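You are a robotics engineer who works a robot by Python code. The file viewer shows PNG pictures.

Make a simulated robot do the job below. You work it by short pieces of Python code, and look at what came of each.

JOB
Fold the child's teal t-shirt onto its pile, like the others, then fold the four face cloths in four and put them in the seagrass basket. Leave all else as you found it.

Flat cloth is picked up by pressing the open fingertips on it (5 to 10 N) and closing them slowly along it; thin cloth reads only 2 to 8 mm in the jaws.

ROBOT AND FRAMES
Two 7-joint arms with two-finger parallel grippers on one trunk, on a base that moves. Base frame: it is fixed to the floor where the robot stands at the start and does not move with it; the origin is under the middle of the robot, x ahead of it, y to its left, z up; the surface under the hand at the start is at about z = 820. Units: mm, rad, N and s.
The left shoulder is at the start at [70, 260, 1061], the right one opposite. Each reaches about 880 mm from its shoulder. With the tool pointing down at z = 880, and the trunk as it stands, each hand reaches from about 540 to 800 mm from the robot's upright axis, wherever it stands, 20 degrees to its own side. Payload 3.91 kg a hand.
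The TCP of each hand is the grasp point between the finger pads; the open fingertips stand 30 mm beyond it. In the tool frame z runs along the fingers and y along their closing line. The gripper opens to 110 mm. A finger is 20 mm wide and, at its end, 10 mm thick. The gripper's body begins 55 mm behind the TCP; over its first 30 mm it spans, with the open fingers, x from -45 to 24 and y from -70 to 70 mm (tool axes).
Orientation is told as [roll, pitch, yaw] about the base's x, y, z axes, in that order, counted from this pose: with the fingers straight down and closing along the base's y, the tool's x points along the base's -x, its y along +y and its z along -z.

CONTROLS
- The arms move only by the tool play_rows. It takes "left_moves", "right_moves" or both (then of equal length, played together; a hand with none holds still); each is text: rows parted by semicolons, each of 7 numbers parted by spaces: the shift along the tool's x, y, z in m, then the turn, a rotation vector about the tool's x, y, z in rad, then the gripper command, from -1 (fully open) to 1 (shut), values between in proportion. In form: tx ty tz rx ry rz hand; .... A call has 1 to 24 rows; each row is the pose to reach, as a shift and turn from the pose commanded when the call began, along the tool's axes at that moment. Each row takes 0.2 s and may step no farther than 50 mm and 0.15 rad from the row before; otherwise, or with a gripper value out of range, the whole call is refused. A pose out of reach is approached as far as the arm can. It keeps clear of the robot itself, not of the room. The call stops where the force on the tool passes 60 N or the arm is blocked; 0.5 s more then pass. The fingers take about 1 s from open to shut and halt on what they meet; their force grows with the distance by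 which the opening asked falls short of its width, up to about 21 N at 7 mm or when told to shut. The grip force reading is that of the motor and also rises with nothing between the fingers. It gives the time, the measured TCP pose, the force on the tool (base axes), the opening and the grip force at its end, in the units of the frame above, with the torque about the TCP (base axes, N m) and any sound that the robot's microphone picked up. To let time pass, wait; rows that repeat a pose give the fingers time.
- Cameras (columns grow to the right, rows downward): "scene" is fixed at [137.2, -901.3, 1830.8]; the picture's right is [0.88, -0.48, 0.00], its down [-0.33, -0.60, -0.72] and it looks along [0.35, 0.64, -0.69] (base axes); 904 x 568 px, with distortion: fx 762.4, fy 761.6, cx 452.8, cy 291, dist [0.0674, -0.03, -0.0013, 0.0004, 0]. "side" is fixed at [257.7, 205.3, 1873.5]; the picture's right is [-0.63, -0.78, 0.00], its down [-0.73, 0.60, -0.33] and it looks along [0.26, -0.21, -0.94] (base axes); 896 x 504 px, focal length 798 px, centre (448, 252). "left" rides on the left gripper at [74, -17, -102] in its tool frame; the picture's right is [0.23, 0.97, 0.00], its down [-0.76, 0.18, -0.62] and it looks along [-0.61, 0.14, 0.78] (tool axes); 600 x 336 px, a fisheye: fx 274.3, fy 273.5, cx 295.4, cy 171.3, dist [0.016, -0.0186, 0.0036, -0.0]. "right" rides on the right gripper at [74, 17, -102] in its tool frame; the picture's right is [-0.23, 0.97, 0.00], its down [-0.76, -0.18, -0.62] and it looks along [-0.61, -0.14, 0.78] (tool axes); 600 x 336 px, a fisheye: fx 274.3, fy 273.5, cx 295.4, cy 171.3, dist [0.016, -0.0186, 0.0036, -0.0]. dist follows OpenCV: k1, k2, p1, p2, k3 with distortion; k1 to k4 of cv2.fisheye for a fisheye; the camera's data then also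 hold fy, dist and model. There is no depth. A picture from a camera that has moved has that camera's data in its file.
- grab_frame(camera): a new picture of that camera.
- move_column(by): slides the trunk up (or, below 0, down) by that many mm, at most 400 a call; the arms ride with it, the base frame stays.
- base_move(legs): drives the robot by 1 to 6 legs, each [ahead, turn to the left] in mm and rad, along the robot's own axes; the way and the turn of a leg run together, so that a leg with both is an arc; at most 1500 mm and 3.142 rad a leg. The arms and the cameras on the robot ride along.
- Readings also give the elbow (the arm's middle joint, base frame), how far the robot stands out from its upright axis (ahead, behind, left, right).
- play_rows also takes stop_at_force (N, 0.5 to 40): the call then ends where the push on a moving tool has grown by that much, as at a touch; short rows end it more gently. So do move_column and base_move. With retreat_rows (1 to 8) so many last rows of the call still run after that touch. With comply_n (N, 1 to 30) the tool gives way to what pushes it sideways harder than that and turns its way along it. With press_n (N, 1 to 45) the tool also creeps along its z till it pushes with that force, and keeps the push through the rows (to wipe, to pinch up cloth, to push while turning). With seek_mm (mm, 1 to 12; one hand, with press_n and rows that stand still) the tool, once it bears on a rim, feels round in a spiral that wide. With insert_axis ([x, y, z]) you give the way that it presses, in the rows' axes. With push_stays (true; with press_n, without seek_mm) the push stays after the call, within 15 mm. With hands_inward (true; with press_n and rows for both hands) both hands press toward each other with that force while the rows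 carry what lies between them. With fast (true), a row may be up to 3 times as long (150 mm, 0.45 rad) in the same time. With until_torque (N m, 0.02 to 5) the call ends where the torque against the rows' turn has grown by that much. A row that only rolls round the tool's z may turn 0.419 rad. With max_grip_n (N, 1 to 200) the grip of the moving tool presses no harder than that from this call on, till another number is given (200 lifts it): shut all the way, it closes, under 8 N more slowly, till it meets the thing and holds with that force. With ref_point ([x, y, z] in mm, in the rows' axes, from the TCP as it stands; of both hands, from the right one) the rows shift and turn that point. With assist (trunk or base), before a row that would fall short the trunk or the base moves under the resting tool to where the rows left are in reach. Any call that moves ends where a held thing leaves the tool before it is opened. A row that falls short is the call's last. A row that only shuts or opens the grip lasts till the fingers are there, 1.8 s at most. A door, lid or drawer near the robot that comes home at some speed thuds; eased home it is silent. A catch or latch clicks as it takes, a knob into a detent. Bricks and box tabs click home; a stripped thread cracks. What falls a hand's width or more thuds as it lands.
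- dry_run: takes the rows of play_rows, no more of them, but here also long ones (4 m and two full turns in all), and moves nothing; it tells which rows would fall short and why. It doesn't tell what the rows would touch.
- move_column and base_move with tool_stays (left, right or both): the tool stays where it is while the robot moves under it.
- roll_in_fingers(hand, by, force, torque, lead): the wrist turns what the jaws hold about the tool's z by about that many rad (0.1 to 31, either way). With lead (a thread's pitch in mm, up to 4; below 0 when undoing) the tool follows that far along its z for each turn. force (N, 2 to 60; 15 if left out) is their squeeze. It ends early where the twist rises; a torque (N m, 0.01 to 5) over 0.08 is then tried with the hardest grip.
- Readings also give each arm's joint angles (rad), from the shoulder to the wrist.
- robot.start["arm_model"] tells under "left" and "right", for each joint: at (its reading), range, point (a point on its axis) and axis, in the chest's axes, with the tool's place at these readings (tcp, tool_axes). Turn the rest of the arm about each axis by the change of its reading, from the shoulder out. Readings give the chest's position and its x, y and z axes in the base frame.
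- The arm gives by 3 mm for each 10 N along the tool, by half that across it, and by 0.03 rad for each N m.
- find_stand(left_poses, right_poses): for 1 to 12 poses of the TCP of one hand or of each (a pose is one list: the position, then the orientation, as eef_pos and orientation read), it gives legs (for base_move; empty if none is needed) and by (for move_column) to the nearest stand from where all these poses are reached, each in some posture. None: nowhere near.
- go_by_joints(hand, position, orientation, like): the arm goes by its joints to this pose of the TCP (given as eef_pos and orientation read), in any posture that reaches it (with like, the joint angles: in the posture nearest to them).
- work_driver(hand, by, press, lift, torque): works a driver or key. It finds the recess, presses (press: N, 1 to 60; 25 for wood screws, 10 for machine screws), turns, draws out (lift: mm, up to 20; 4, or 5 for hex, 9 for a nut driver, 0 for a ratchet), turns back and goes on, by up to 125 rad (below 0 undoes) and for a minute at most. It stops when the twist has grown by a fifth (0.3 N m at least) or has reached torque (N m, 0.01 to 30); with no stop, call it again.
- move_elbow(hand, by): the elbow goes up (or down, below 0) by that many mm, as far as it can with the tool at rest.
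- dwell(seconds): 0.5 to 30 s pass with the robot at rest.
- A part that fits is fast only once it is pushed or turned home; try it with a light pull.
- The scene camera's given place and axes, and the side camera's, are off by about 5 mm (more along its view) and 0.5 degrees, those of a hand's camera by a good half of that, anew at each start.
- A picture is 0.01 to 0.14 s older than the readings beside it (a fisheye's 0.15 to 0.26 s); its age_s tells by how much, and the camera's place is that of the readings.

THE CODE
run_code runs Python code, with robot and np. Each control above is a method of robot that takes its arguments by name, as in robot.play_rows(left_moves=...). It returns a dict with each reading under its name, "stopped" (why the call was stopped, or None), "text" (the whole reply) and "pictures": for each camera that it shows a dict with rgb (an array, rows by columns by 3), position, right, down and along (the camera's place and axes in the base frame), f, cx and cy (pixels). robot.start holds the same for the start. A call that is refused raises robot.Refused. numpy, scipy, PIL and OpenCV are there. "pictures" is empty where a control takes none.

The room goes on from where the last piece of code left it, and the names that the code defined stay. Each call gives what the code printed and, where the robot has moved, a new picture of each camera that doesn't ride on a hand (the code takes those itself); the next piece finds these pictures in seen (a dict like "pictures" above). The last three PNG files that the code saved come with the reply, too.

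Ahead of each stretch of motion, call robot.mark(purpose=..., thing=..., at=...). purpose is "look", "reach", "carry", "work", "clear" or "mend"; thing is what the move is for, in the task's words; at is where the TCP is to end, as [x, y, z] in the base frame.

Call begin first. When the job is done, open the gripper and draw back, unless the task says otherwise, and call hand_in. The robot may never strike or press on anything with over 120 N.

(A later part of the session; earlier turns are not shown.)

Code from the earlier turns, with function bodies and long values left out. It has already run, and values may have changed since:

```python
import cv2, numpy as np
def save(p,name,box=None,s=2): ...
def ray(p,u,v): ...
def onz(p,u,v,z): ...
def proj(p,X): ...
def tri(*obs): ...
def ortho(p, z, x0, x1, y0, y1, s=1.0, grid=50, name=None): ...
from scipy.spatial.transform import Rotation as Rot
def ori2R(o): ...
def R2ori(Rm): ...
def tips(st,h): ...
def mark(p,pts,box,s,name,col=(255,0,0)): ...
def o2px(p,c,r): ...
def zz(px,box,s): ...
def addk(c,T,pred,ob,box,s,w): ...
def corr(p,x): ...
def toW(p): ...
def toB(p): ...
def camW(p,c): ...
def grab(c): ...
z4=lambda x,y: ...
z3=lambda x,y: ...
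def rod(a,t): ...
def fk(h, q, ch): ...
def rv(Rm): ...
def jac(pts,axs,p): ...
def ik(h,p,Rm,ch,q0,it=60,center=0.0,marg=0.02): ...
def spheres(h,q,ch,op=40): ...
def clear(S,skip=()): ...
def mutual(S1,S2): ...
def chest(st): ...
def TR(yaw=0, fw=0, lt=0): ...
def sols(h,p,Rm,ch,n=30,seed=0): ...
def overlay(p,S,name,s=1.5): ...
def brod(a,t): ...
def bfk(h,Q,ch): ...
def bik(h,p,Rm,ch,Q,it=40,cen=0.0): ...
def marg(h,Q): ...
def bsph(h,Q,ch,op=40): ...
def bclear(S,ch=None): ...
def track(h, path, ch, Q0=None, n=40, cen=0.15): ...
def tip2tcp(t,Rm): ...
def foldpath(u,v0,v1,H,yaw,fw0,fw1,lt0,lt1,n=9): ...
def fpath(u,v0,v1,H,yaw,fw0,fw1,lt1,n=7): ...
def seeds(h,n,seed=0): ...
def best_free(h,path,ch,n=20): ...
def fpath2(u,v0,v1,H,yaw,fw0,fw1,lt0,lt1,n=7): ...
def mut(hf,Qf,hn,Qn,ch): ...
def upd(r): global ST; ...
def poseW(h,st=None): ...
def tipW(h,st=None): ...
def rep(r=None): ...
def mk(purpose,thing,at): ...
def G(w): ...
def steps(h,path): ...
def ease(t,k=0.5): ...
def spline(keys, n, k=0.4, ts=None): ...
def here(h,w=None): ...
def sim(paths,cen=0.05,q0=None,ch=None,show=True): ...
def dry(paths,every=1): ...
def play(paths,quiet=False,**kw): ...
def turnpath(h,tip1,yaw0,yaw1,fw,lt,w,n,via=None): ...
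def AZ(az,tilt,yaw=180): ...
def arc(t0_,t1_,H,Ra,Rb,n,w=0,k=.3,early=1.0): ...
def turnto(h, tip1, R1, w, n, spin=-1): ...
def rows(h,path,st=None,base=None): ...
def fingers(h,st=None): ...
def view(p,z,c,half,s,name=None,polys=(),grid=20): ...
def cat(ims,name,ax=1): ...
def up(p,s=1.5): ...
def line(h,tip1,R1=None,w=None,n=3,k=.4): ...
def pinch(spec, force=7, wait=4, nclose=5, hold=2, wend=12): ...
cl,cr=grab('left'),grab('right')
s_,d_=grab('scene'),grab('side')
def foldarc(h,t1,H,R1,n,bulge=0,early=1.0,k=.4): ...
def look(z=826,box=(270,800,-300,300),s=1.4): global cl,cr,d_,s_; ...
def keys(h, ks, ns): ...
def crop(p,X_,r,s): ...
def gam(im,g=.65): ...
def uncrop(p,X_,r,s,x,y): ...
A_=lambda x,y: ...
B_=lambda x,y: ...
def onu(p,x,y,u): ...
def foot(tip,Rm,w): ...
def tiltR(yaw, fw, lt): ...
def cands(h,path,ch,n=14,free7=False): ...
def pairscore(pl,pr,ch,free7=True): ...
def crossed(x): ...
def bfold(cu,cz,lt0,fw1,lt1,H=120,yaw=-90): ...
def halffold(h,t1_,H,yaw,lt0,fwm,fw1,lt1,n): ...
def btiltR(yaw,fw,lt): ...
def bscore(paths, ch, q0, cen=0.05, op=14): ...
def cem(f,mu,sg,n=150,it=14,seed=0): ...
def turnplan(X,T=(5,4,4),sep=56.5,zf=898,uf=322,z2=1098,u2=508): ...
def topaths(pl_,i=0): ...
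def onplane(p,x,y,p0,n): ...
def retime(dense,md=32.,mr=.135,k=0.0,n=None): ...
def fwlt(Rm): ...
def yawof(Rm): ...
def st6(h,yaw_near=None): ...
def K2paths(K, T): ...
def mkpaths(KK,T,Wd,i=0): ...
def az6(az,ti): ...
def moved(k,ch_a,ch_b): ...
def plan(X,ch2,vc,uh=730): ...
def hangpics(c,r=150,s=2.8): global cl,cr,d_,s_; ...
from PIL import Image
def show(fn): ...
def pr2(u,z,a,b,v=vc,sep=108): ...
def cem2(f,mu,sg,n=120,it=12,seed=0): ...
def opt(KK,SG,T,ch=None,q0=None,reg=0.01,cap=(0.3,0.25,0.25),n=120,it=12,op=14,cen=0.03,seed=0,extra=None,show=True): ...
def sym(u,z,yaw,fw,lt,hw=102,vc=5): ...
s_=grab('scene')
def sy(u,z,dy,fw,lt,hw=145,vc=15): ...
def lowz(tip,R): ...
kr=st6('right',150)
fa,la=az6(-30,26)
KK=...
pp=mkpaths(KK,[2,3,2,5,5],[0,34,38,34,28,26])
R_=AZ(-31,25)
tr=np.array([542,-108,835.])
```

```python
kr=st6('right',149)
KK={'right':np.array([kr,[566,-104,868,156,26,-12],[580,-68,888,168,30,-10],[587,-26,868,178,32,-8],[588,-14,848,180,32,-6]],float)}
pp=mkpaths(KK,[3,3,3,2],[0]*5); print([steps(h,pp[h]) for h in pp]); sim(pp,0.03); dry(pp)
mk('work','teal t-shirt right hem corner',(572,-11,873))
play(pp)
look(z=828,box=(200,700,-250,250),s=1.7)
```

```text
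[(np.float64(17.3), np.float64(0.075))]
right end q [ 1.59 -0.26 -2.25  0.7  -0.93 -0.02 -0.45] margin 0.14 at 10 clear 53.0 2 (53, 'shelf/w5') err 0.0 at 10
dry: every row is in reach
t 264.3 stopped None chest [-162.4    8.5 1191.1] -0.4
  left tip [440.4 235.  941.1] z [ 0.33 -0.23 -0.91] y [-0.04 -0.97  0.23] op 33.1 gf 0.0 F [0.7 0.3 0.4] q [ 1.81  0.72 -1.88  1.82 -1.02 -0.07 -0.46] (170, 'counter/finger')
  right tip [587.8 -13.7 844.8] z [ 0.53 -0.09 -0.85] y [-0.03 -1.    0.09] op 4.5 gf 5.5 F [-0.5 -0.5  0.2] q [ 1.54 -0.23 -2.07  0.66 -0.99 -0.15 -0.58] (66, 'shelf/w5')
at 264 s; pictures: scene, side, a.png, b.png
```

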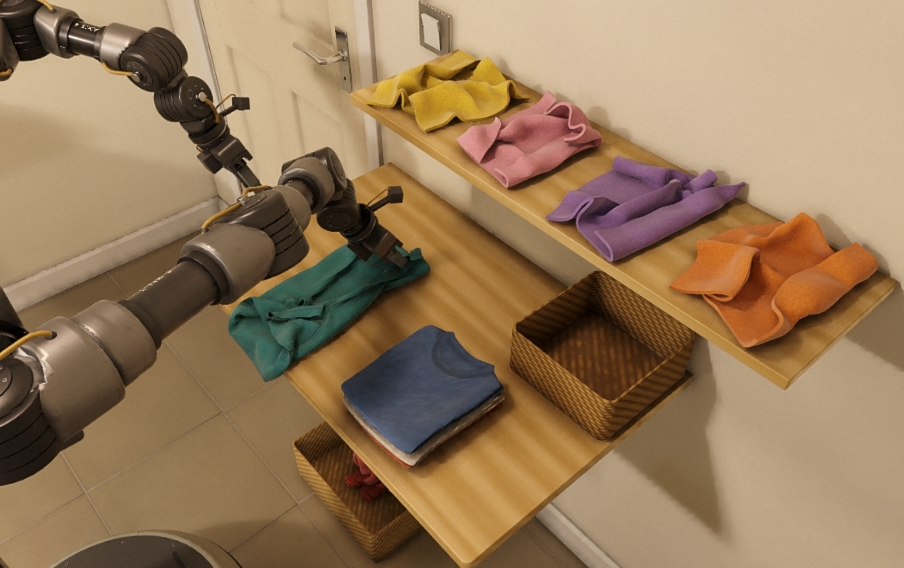

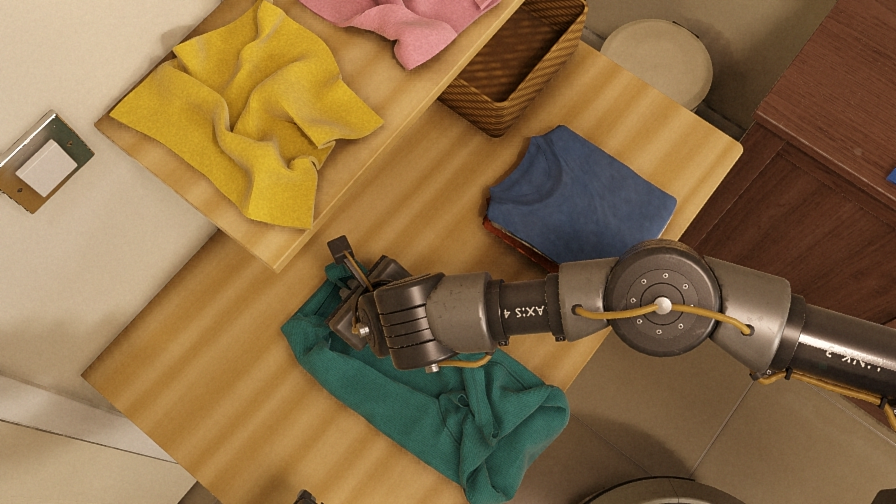

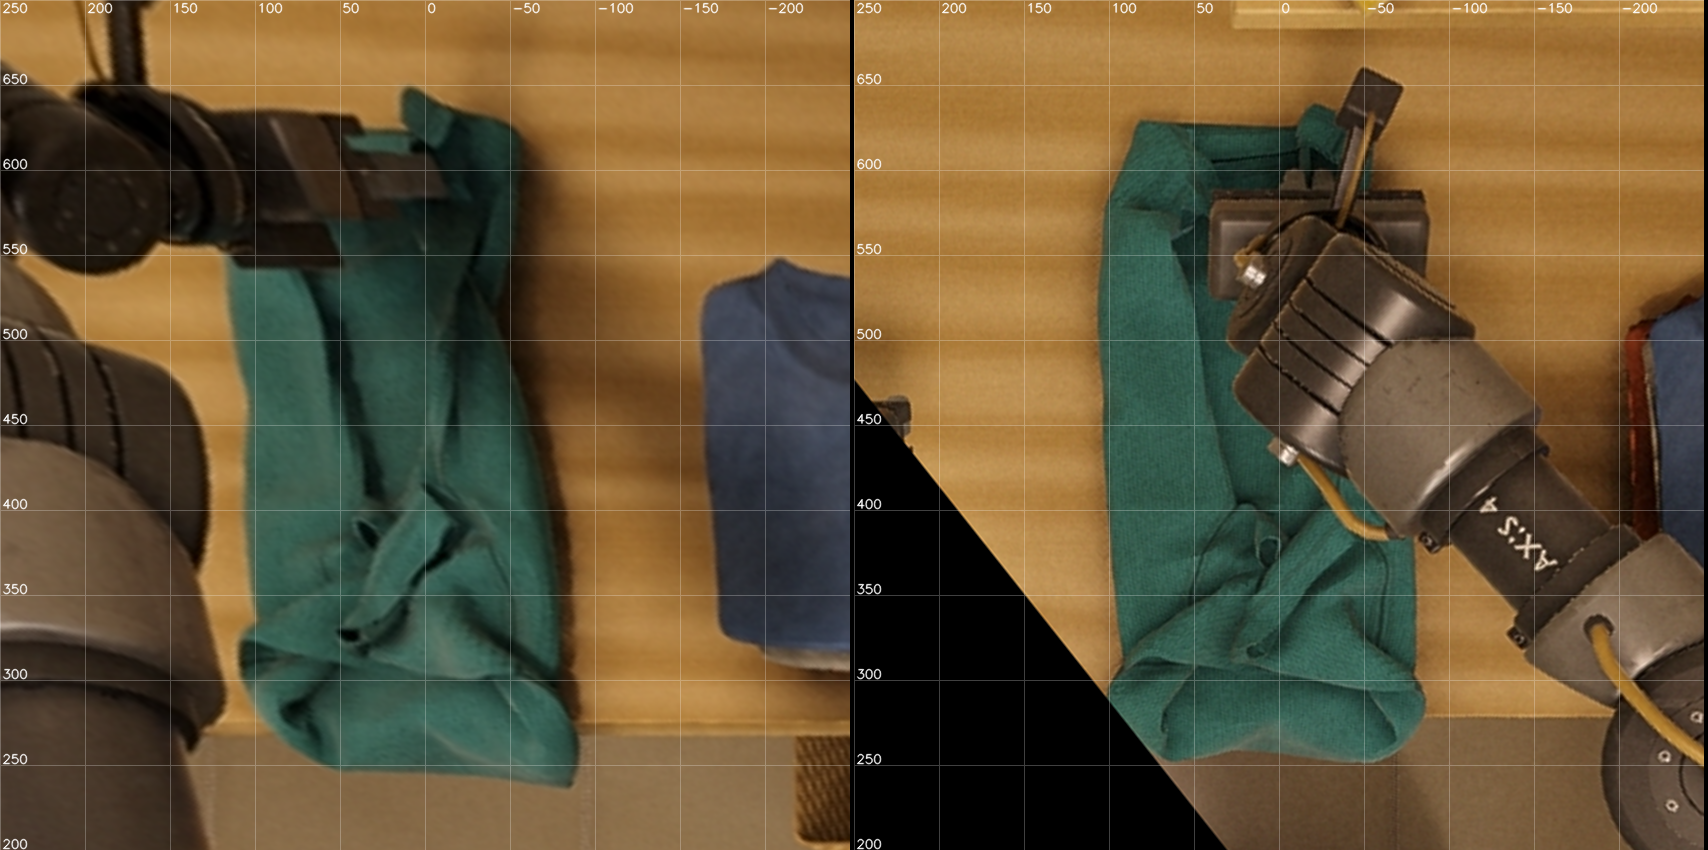

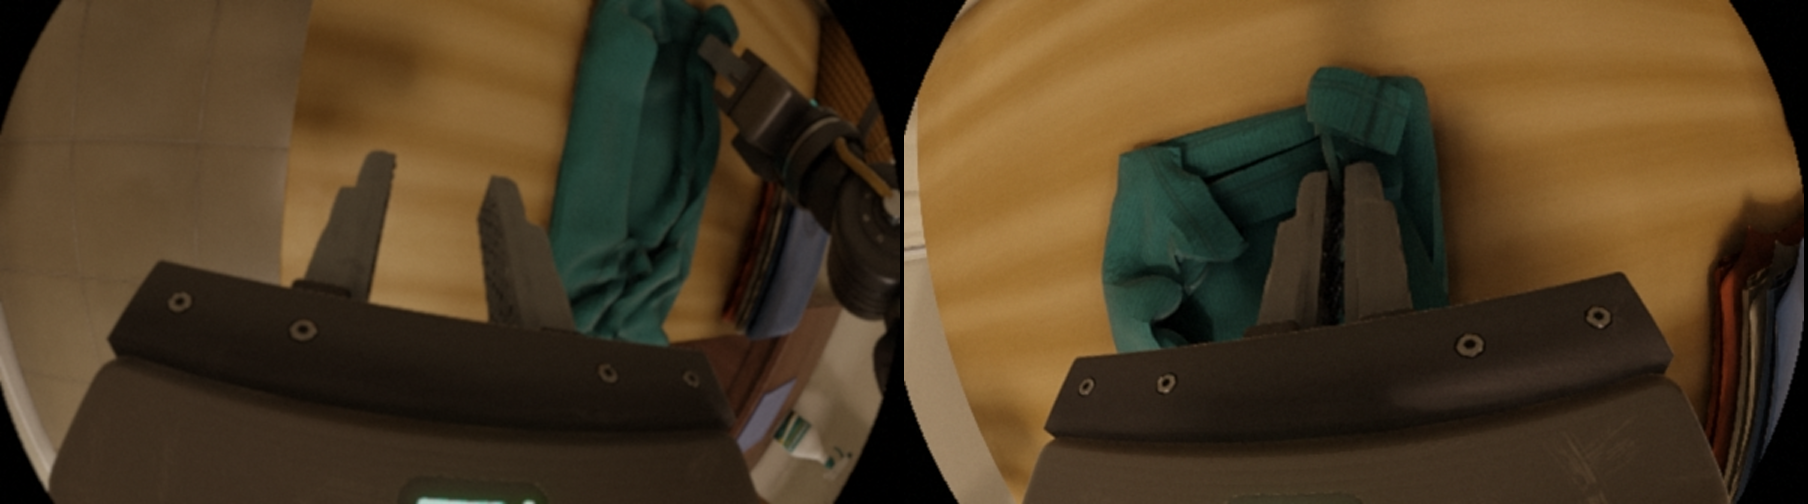

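```python
Image.fromarray(gam(s_['rgb'][270:400,215:345],0.55)).resize((910,910),Image.LANCZOS).save('a.png')
Image.fromarray(gam(d_['rgb'][370:504,450:584],0.55)).resize((938,938),Image.LANCZOS).save('b.png')
for nm,X in [('edge',[(277,v,821) for v in (-80,0,100)])]:
    print([np.round(proj(s_,np.array(x,float))) for x in X],[np.round(proj(d_,np.array(x,float))) for x in X])
```

```text
[array([[284., 370.]]), array([[260., 344.]]), array([[231., 314.]])] [array([[562., 397.]]), array([[526., 445.]]), array([[479., 509.]])]
at 264 s; pictures: a.png, b.png
```

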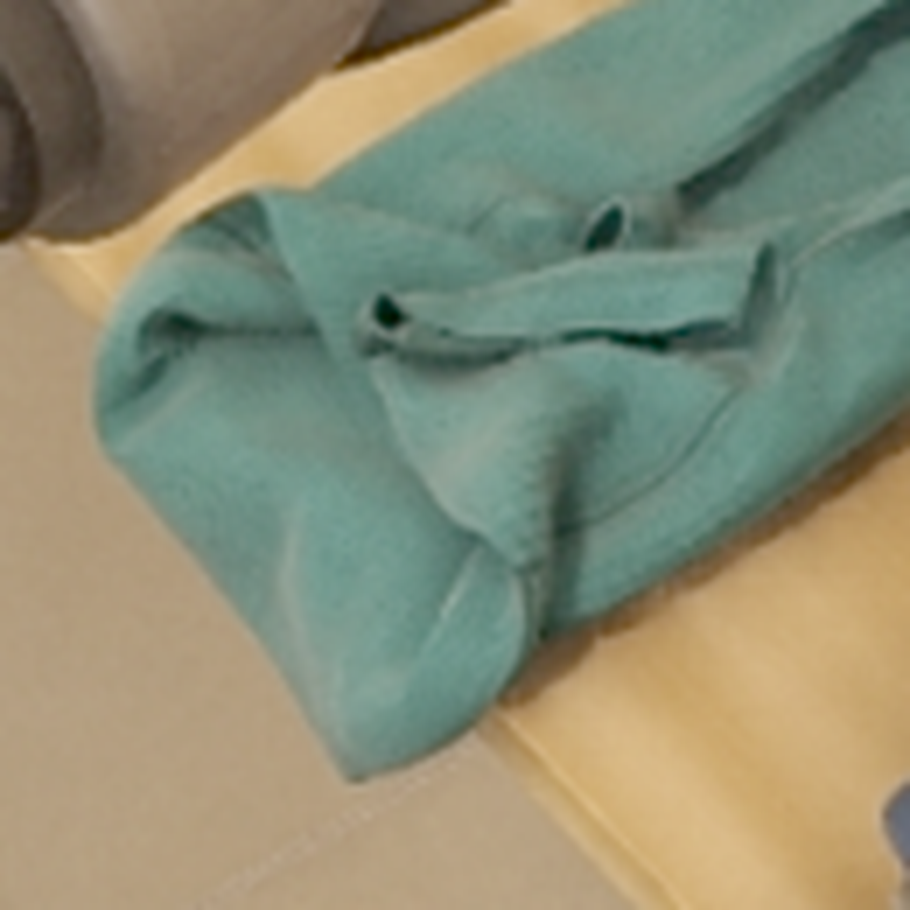

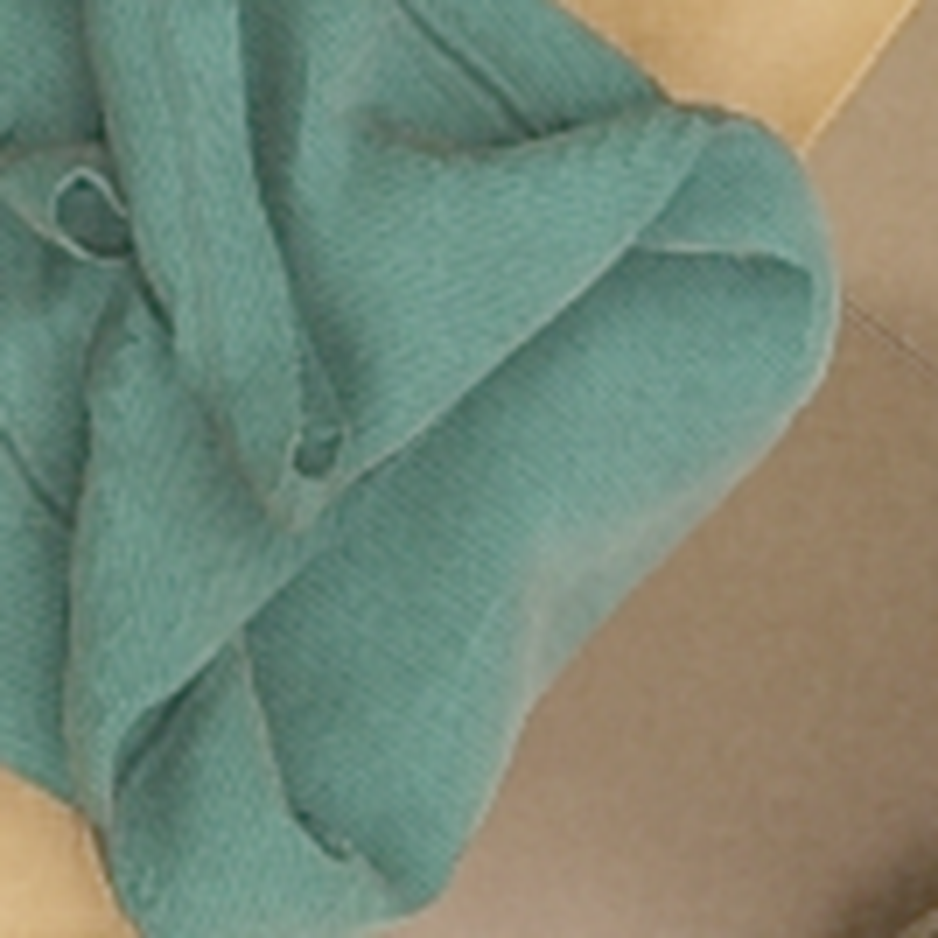

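```python
kr=st6('right',180); kl=st6('left',180)
fa,la=az6(22,30)
KK={'right':np.array([kr,[588,-34,843,180,32,-2],[588,-32,842,180,32,0],[590,0,842,180,32,4],[585,-4,875,186,31,8],[585,-45,890,202,fa,la]],float),
    'left':np.array([kl,[460,225,938,178,22,-14],[475,212,934,176,23,-14],[510,180,925,170,25,-14],[545,140,910,164,27,-13],[585,85,890,158,fa,-la]],float)}
T=[2,2,3,2,3]
pp=mkpaths(KK,T,{'right':[0,0,30,34,40,42],'left':[33,36,40,42,42,42]})
pp['right']=[(t,R,(0 if i<2 else max(w,28))) for i,(t,R,w) in enumerate(pp['right'])]
print([steps(h,pp[h]) for h in pp]); sim(pp,0.03); dry(pp)
```

```text
[(np.float64(19.8), np.float64(0.107)), (np.float64(28.9), np.float64(0.06))]
right end q [ 1.66  0.08 -2.02  1.04 -0.81 -0.02 -0.9 ] margin 0.25 at 0 clear 44.0 11 (44, 'shelf/w5') err 0.0 at 0
left end q [ 1.66  0.16 -1.99  1.11 -0.82 -0.05 -0.93] margin 0.47 at 0 clear 59.0 11 (59, 'shelf/w6') err 0.0 at 11
 mutual (30, 'body/body')
dry: every row is in reach
at 264 s; pictures: scene, side
```

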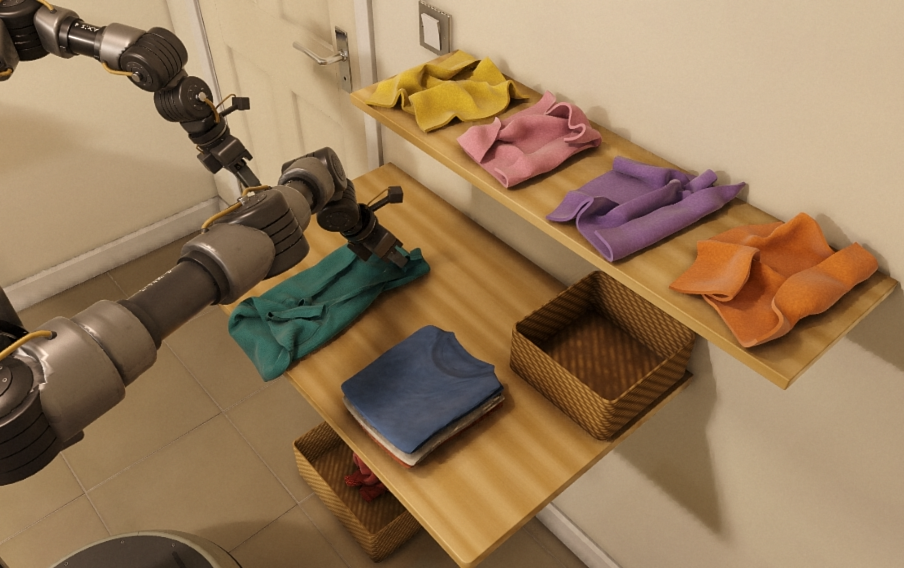

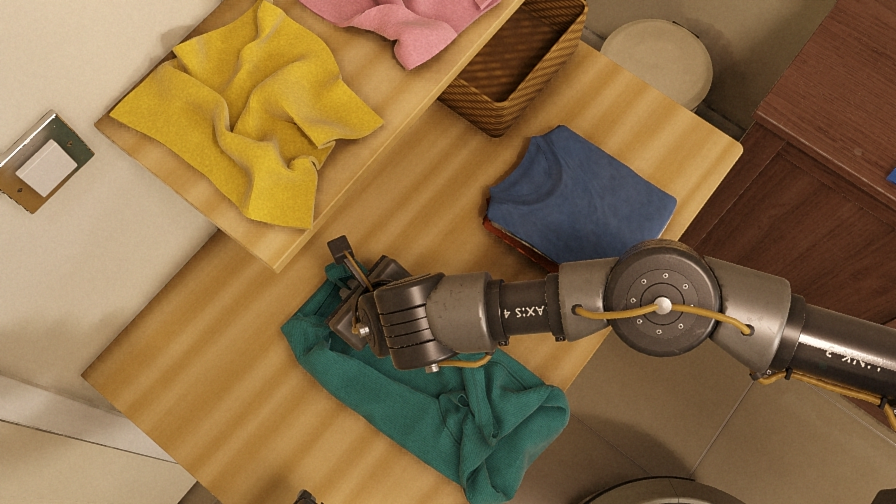

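```python
mk('reach','teal t-shirt hem',(571,-51,916))
play(pp)
look(z=828,box=(200,700,-250,250),s=1.7)
cat([gam(np.array(view(cl,830,(595,60),70,6)),0.55),gam(np.array(view(cr,830,(595,-30),70,6)),0.55)],'c.png')
```

```text
t 267.5 stopped None chest [-162.6    8.  1191. ] -0.4
  left tip [584.7  84.4 890.3] z [ 0.47 -0.18 -0.87] y [-0.37 -0.93 -0.  ] op 42.2 gf 0.0 F [ 0.7 -0.1  0. ] q [ 1.65  0.16 -1.96  1.11 -0.84 -0.07 -0.95] (58, 'shelf/w6')
  right tip [585.6 -45.1 890.3] z [ 0.47  0.19 -0.87] y [ 0.38 -0.93  0.  ] op 42.6 gf 0.0 F [ 0.1 -0.4 -0.2] q [ 1.67  0.07 -2.03  1.05 -0.8  -0.01 -0.89] (45, 'shelf/w5')
at 268 s; pictures: scene, side, a.png, b.png, c.png
```

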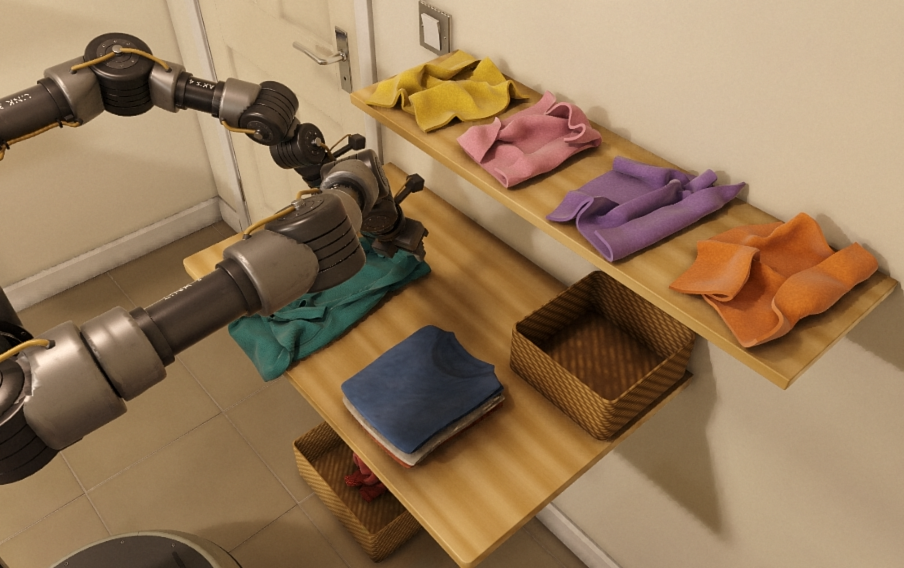

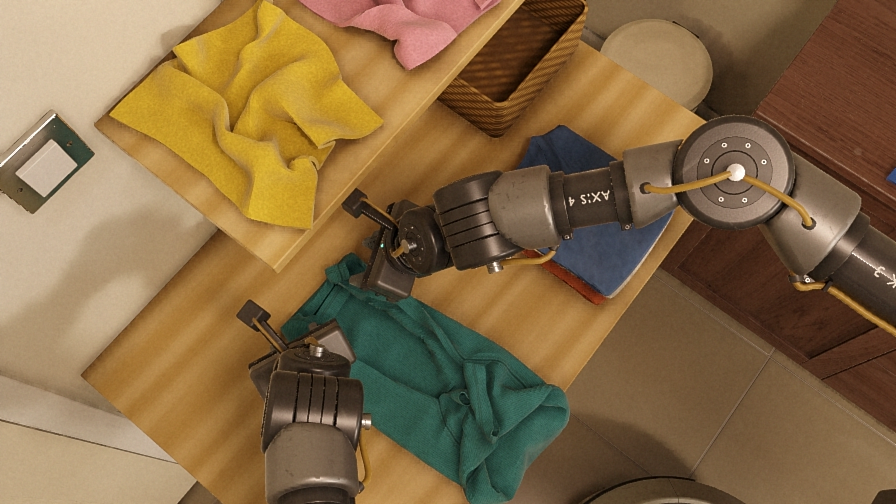

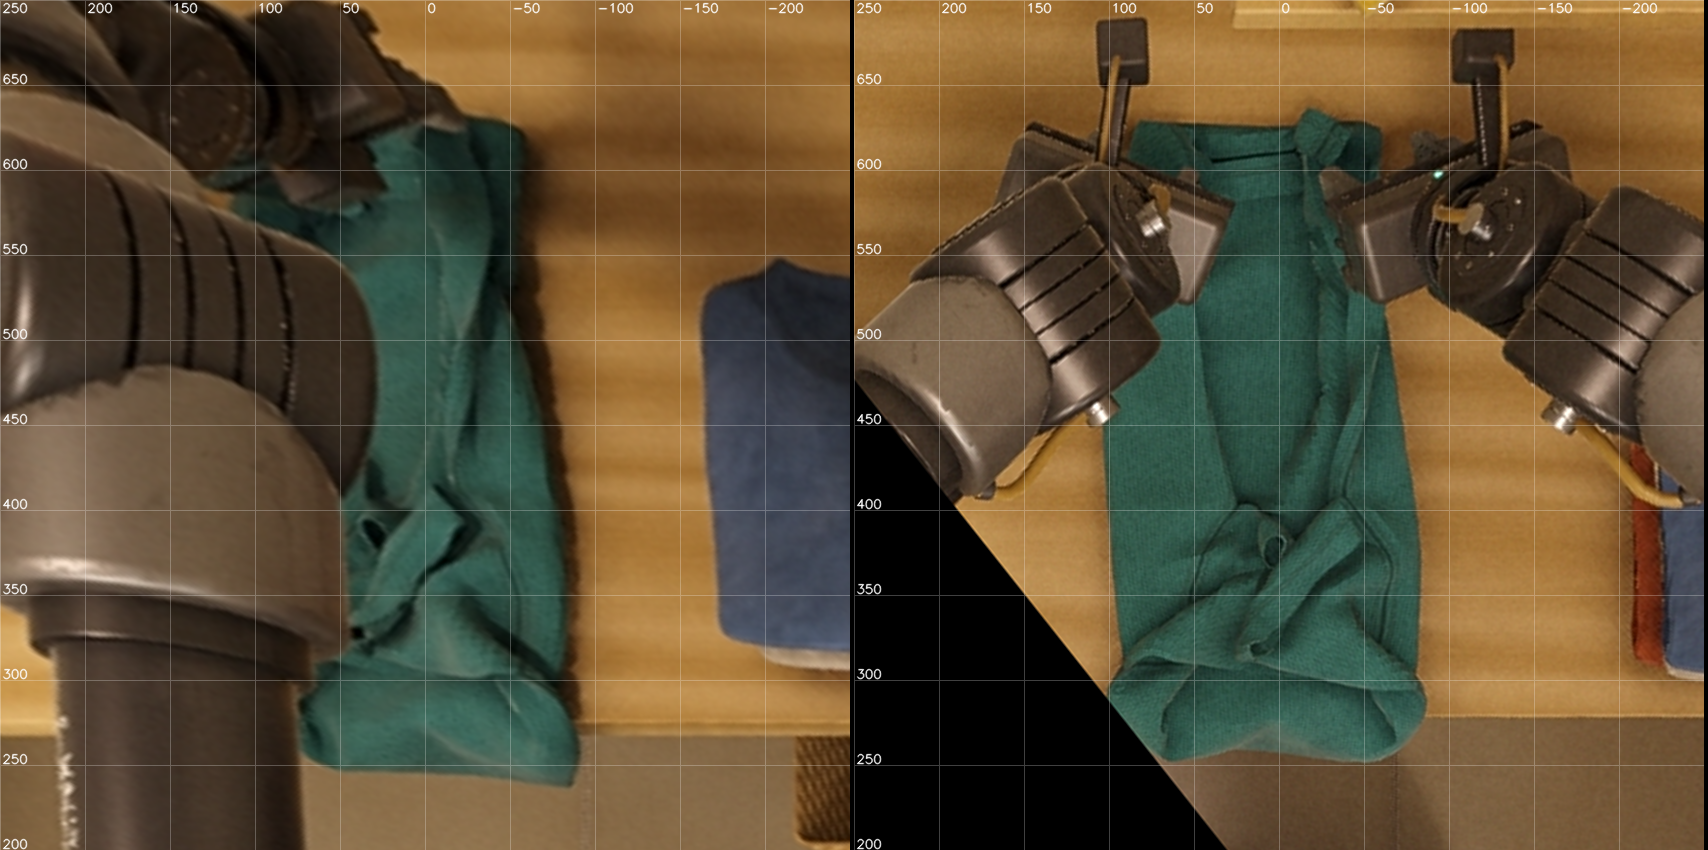

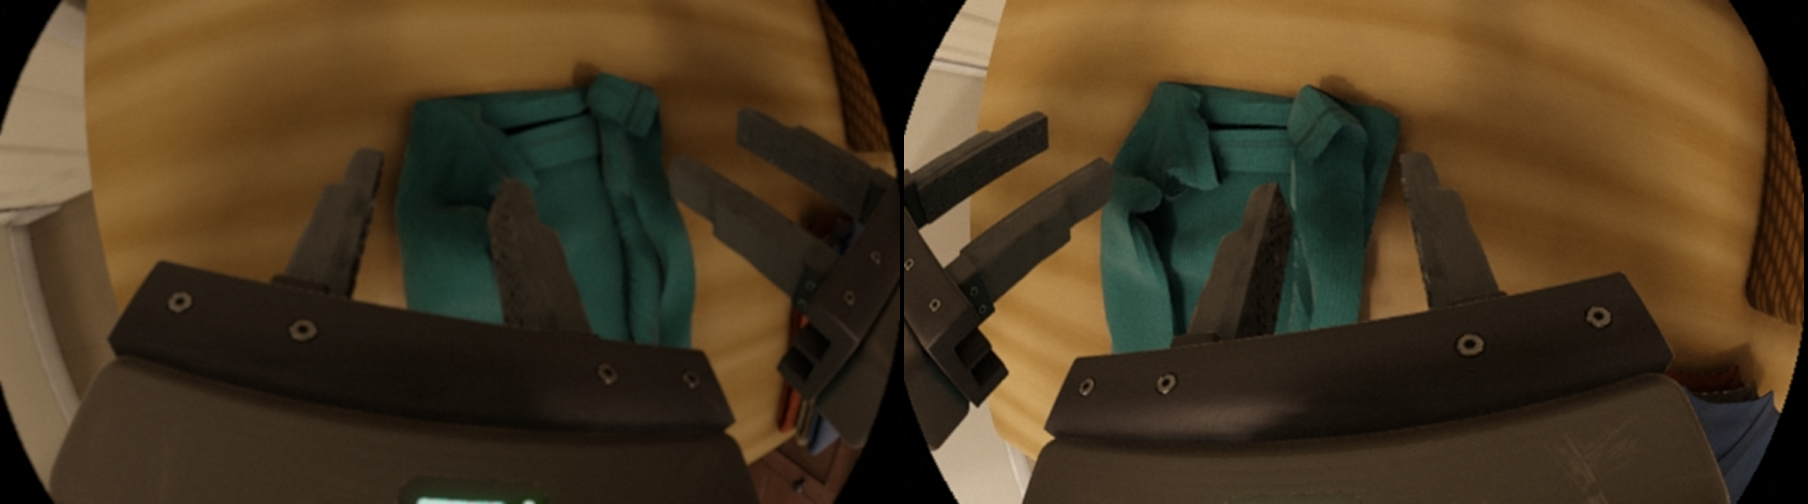

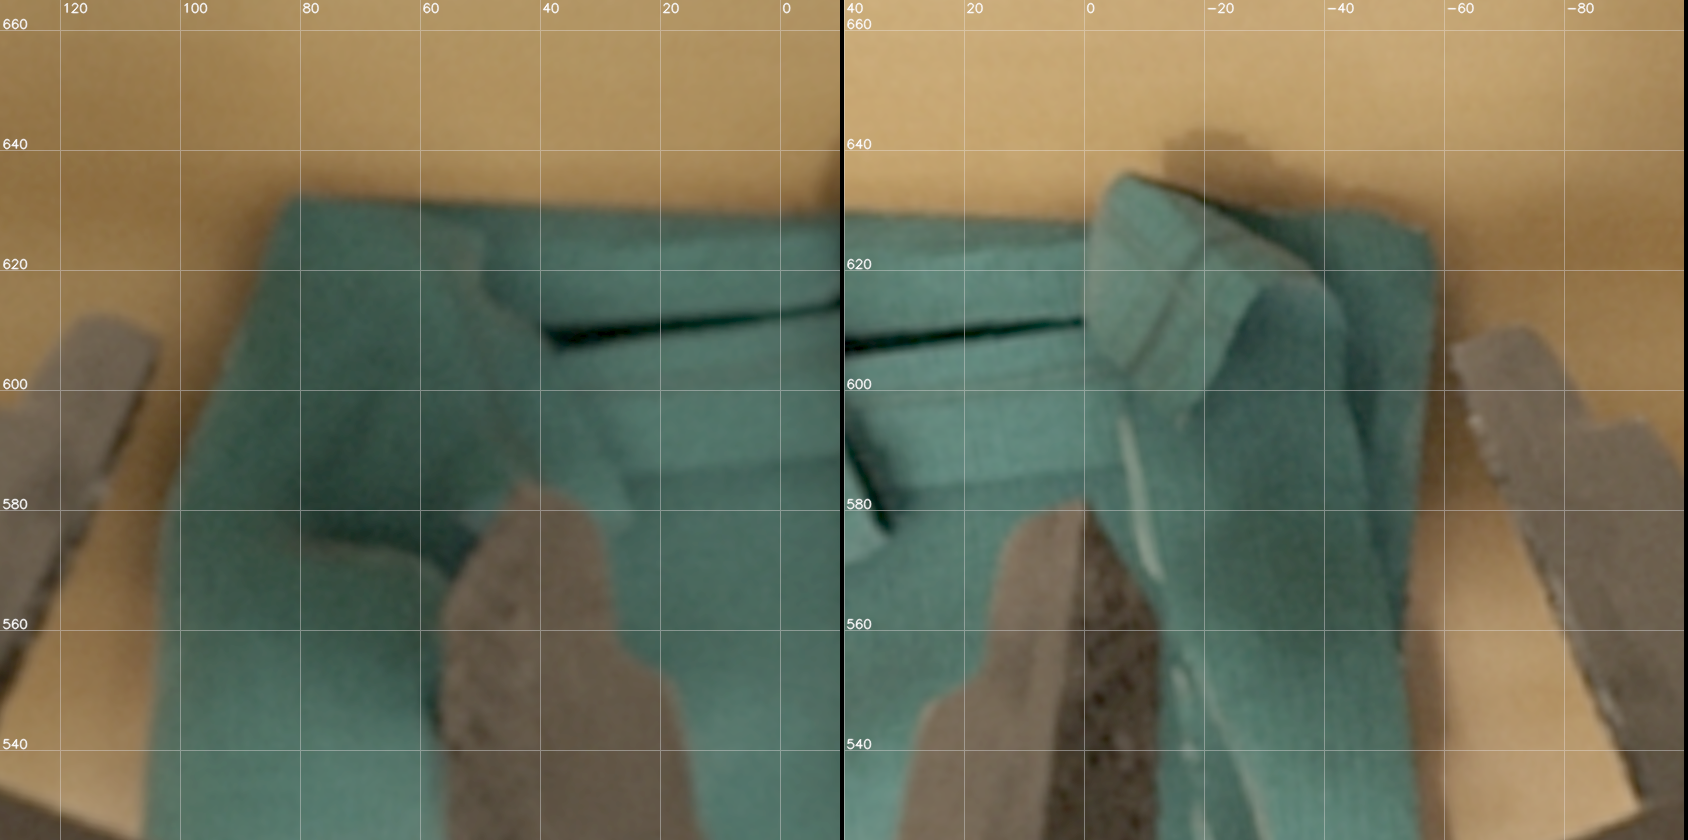

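```python
def rollx(R,deg):  # turn about the tool's own x axis
    return R@Rot.from_euler('x',deg,degrees=True).as_matrix()
for az,ti,ro in [(22,30,4),(28,30,5),(32,31,5),(28,30,9)]:
    RL=rollx(AZ(-az,ti),-ro); RR=rollx(AZ(az,ti),ro)
    tl=np.array([598,80,835.]); tr=np.array([597,-46,835.])
    el=tl+16*RL[:,1]+[4,0,-8]; er=tr-16*RR[:,1]+[4,0,-8]
    print(az,ti,ro,'y z-comp',RL[2,1].round(2),RR[2,1].round(2),el.round(),er.round())
    sim({'left':[(tl,RL,36),(el,RL,0)],'right':[(tr,RR,36),(er,RR,0)]},0.03)
```

```text
22 30 4 y z-comp 0.06 -0.06 [596.  65. 828.] [595. -31. 828.]
left end q [ 1.52  0.09 -1.98  0.9  -0.71  0.02 -1.05] margin 0.5 at 1 clear 61.0 1 (58, 'counter/finger') err 0.0 at 1
right end q [ 1.53  0.02 -2.06  0.85 -0.68  0.07 -0.99] margin 0.42 at 1 clear 54.0 0 (54, 'shelf/w5') err 0.0 at 1
 mutual (16, 'body/body')
28 30 5 y z-comp 0.08 -0.08 [594.  66. 828.] [593. -32. 828.]
left end q [ 1.52  0.11 -1.99  0.88 -0.67  0.11 -1.16] margin 0.51 at 1 clear 60.0 1 (58, 'counter/finger') err 0.0 at 1
right end q [ 1.53  0.04 -2.07  0.84 -0.63  0.16 -1.1 ] margin 0.44 at 1 clear 51.0 0 (51, 'shelf/w5') err 0.0 at 1
 mutual (35, 'body/body')
32 31 5 y z-comp 0.07 -0.07 [593.  67. 828.] [592. -33. 828.]
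left end q [ 1.52  0.13 -2.    0.9  -0.64  0.14 -1.23] margin 0.53 at 1 clear 59.0 1 (58, 'counter/finger') err 0.0 at 0
right end q [ 1.53  0.06 -2.08  0.85 -0.6   0.18 -1.16] margin 0.46 at 1 clear 52.0 0 (52, 'shelf/w5') err 0.0 at 1
 mutual (47, 'body/body')
28 30 9 y z-comp 0.14 -0.14 [593.  67. 829.] [592. -33. 829.]
left end q [ 1.51  0.13 -1.98  0.85 -0.65  0.2  -1.2 ] margin 0.53 at 1 clear 57.0 1 (57, 'counter/finger') err 0.0 at 0
right end q [ 1.52  0.06 -2.06  0.81 -0.61  0.24 -1.13] margin 0.46 at 1 clear 49.0 0 (49, 'shelf/w5') err 0.0 at 1
 mutual (50, 'body/body')
at 268 s; pictures: none, as the robot has not moved
```

```python
RL=rollx(AZ(-26,30),-5); RR=rollx(AZ(26,30),5)
tl=np.array([599,80,836.]); tr=np.array([596,-47,836.])
pp={'left':line('left',tl,RL,36,n=3),'right':line('right',tr,RR,36,n=3)}
mk('reach','teal t-shirt hem',(586,88,862))
play(pp)
pinch({'left':1,'right':-1},force=7)
look(z=828,box=(200,700,-250,250),s=1.2)
```

```text
t 268.7 stopped None chest [-162.8    8.6 1191. ] -0.4
  left tip [599.2  80.8 835.8] z [ 0.41 -0.3  -0.86] y [-0.48 -0.87  0.08] op 36.1 gf 0.1 F [0.9 0.4 0.4] q [ 1.53  0.13 -1.99  0.89 -0.69  0.11 -1.14] (65, 'counter/finger')
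  right tip [595.4 -47.  835.5] z [ 0.41  0.3  -0.86] y [ 0.48 -0.88 -0.08] op 35.8 gf 0.1 F [ 0.  -0.3  0.2] q [ 1.55  0.07 -2.06  0.88 -0.64  0.14 -1.07] (52, 'shelf/w5')
t 271.4 stopped None chest [-164.4    8.1 1191.1] -0.4
  left tip [597.2  63.8 829.5] z [ 0.41 -0.29 -0.86] y [-0.48 -0.88  0.07] op 4.8 gf 20.9 F [-0.1  1.4  7.3] q [ 1.52  0.09 -1.99  0.86 -0.68  0.09 -1.14] (60, 'counter/finger')
  right tip [592.8 -31.2 830.3] z [ 0.41  0.3  -0.86] y [ 0.48 -0.88 -0.08] op 6.4 gf 12.8 F [ 0.2 -2.   6.6] q [ 1.53  0.04 -2.06  0.84 -0.64  0.13 -1.06] (59, 'shelf/w5')
at 271 s; pictures: scene, side, a.png, b.png
```

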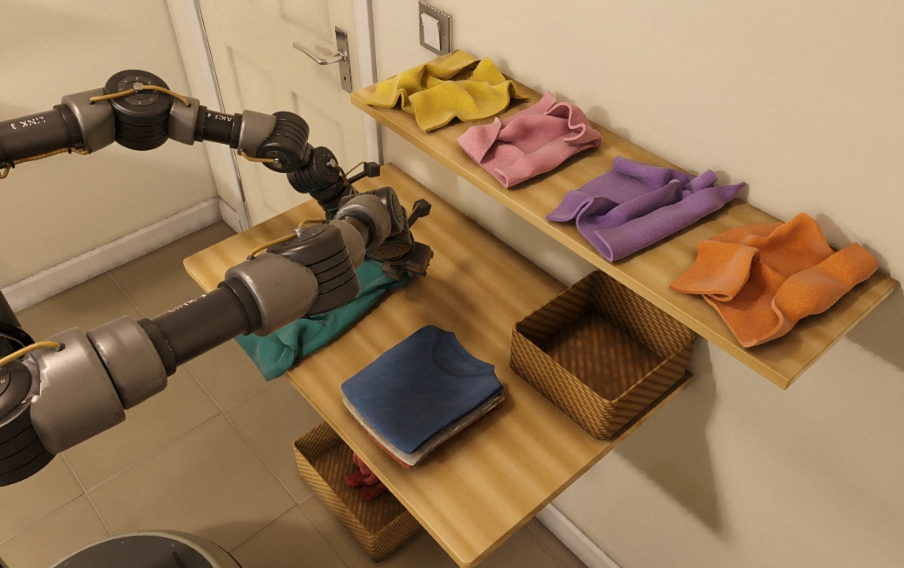

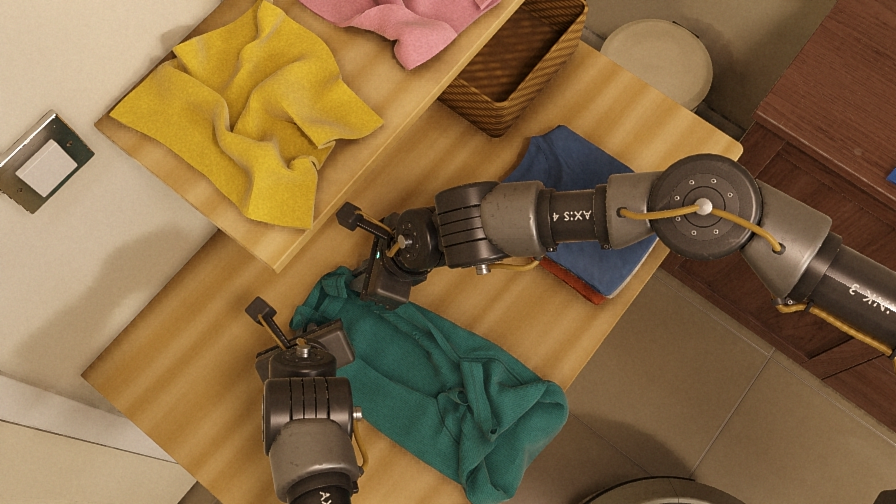

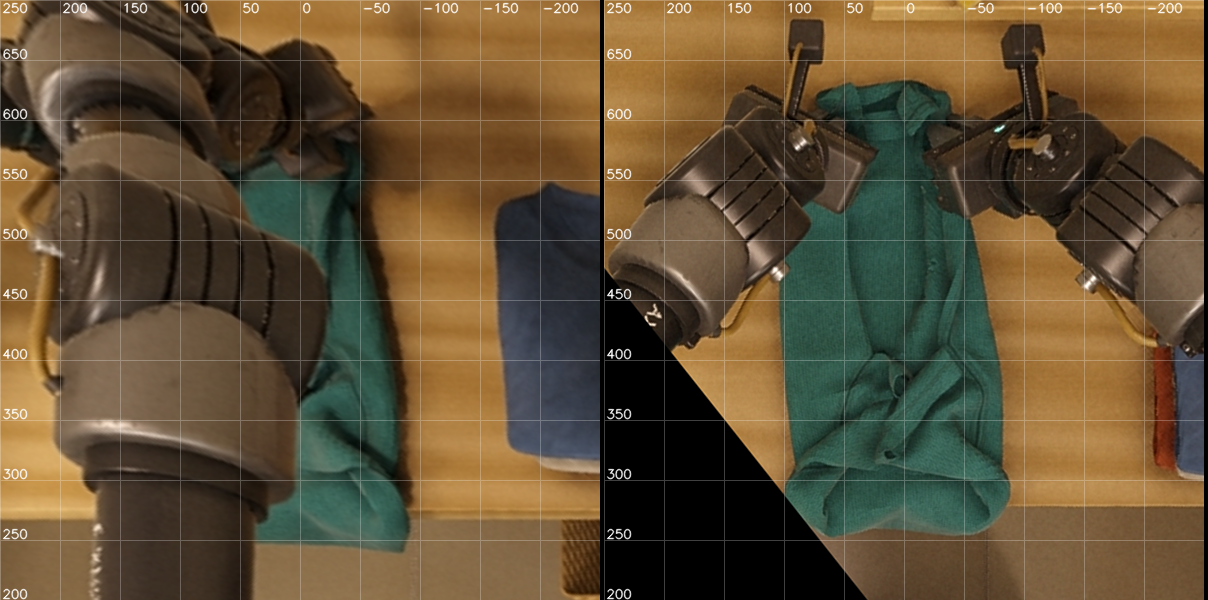

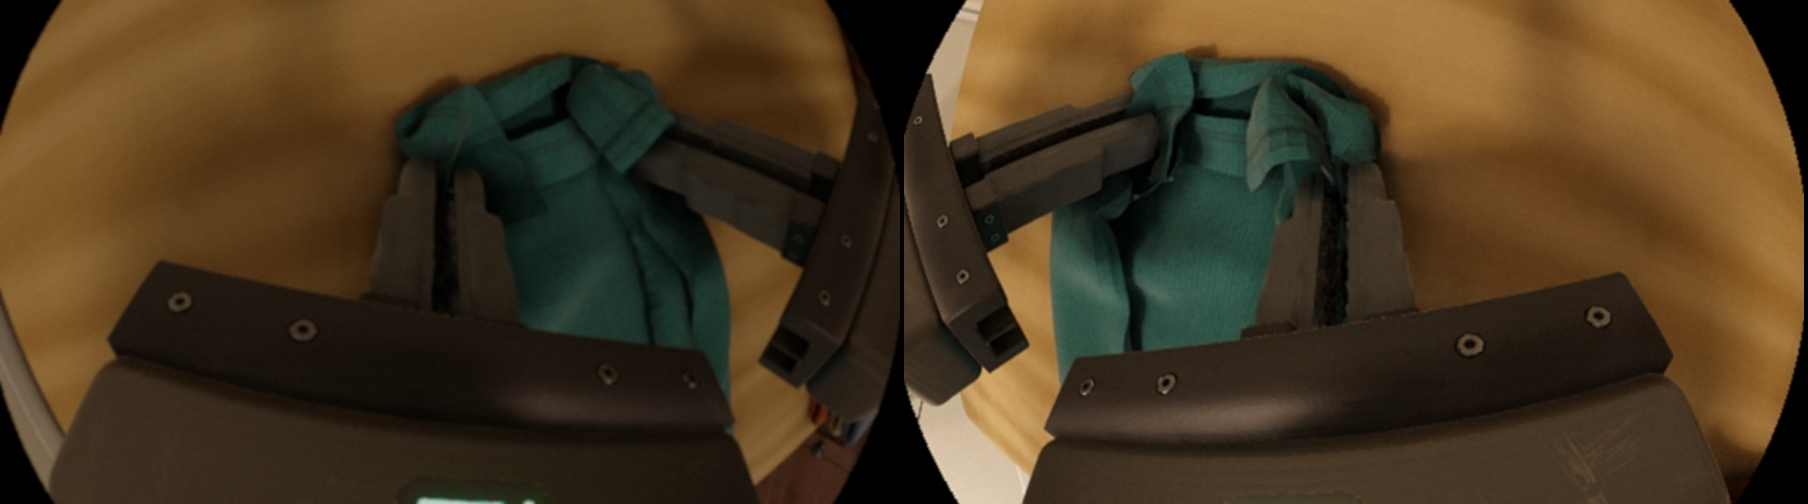

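```python
kl=st6('left',154); kr=st6('right',206)
KK={'left':np.array([kl,[612,67,838,155,30,-19],[662,68,840,156,38,-19]],float),'right':np.array([kr,[609,-34,838,205,30,19],[660,-35,840,204,38,19]],float)}
pp=mkpaths(KK,[2,4],[0]*3); print([steps(h,pp[h]) for h in pp]); sim(pp,0.03)
mk('work','teal t-shirt',(644,76,863))
play(pp)
look(z=828,box=(200,750,-250,250),s=1.7)
Image.fromarray(np.hstack([cv2.resize(gam(s_['rgb'][250:400,215:365],0.55),None,fx=6,fy=6,interpolation=cv2.INTER_CUBIC),cv2.resize(gam(d_['rgb'][340:490,420:570],0.55),None,fx=6,fy=6,interpolation=cv2.INTER_CUBIC)])).save('c.png')
```

```text
[(np.float64(14.3), np.float64(0.042)), (np.float64(14.3), np.float64(0.043))]
left end q [ 1.46  0.01 -2.01  0.61 -0.54  0.05 -1.19] margin 0.41 at 5 clear 61.0 5 (61, 'counter/body') err 0.0 at 5
right end q [ 1.46 -0.07 -2.09  0.54 -0.51  0.1  -1.12] margin 0.33 at 5 clear 58.0 0 (58, 'shelf/w5') err 0.0 at 5
 mutual (24, 'body/body')
t 273.7 stopped None chest [-162.8    8.3 1191. ] -0.4
  left tip [662.3  67.1 835.3] z [ 0.59 -0.27 -0.76] y [-0.41 -0.91  0.01] op 4.7 gf 21.1 F [0.7 0.3 0.9] q [ 1.45  0.01 -2.01  0.6  -0.53  0.06 -1.19] (57, 'counter/body')
  right tip [660.1 -34.1 836.3] z [ 0.59  0.27 -0.76] y [ 0.41 -0.91 -0.  ] op 6.1 gf 12.0 F [-0.1 -0.4  0.4] q [ 1.45 -0.07 -2.1   0.54 -0.51  0.11 -1.12] (58, 'counter/body')
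at 274 s; pictures: scene, side, a.png, b.png, c.png
```

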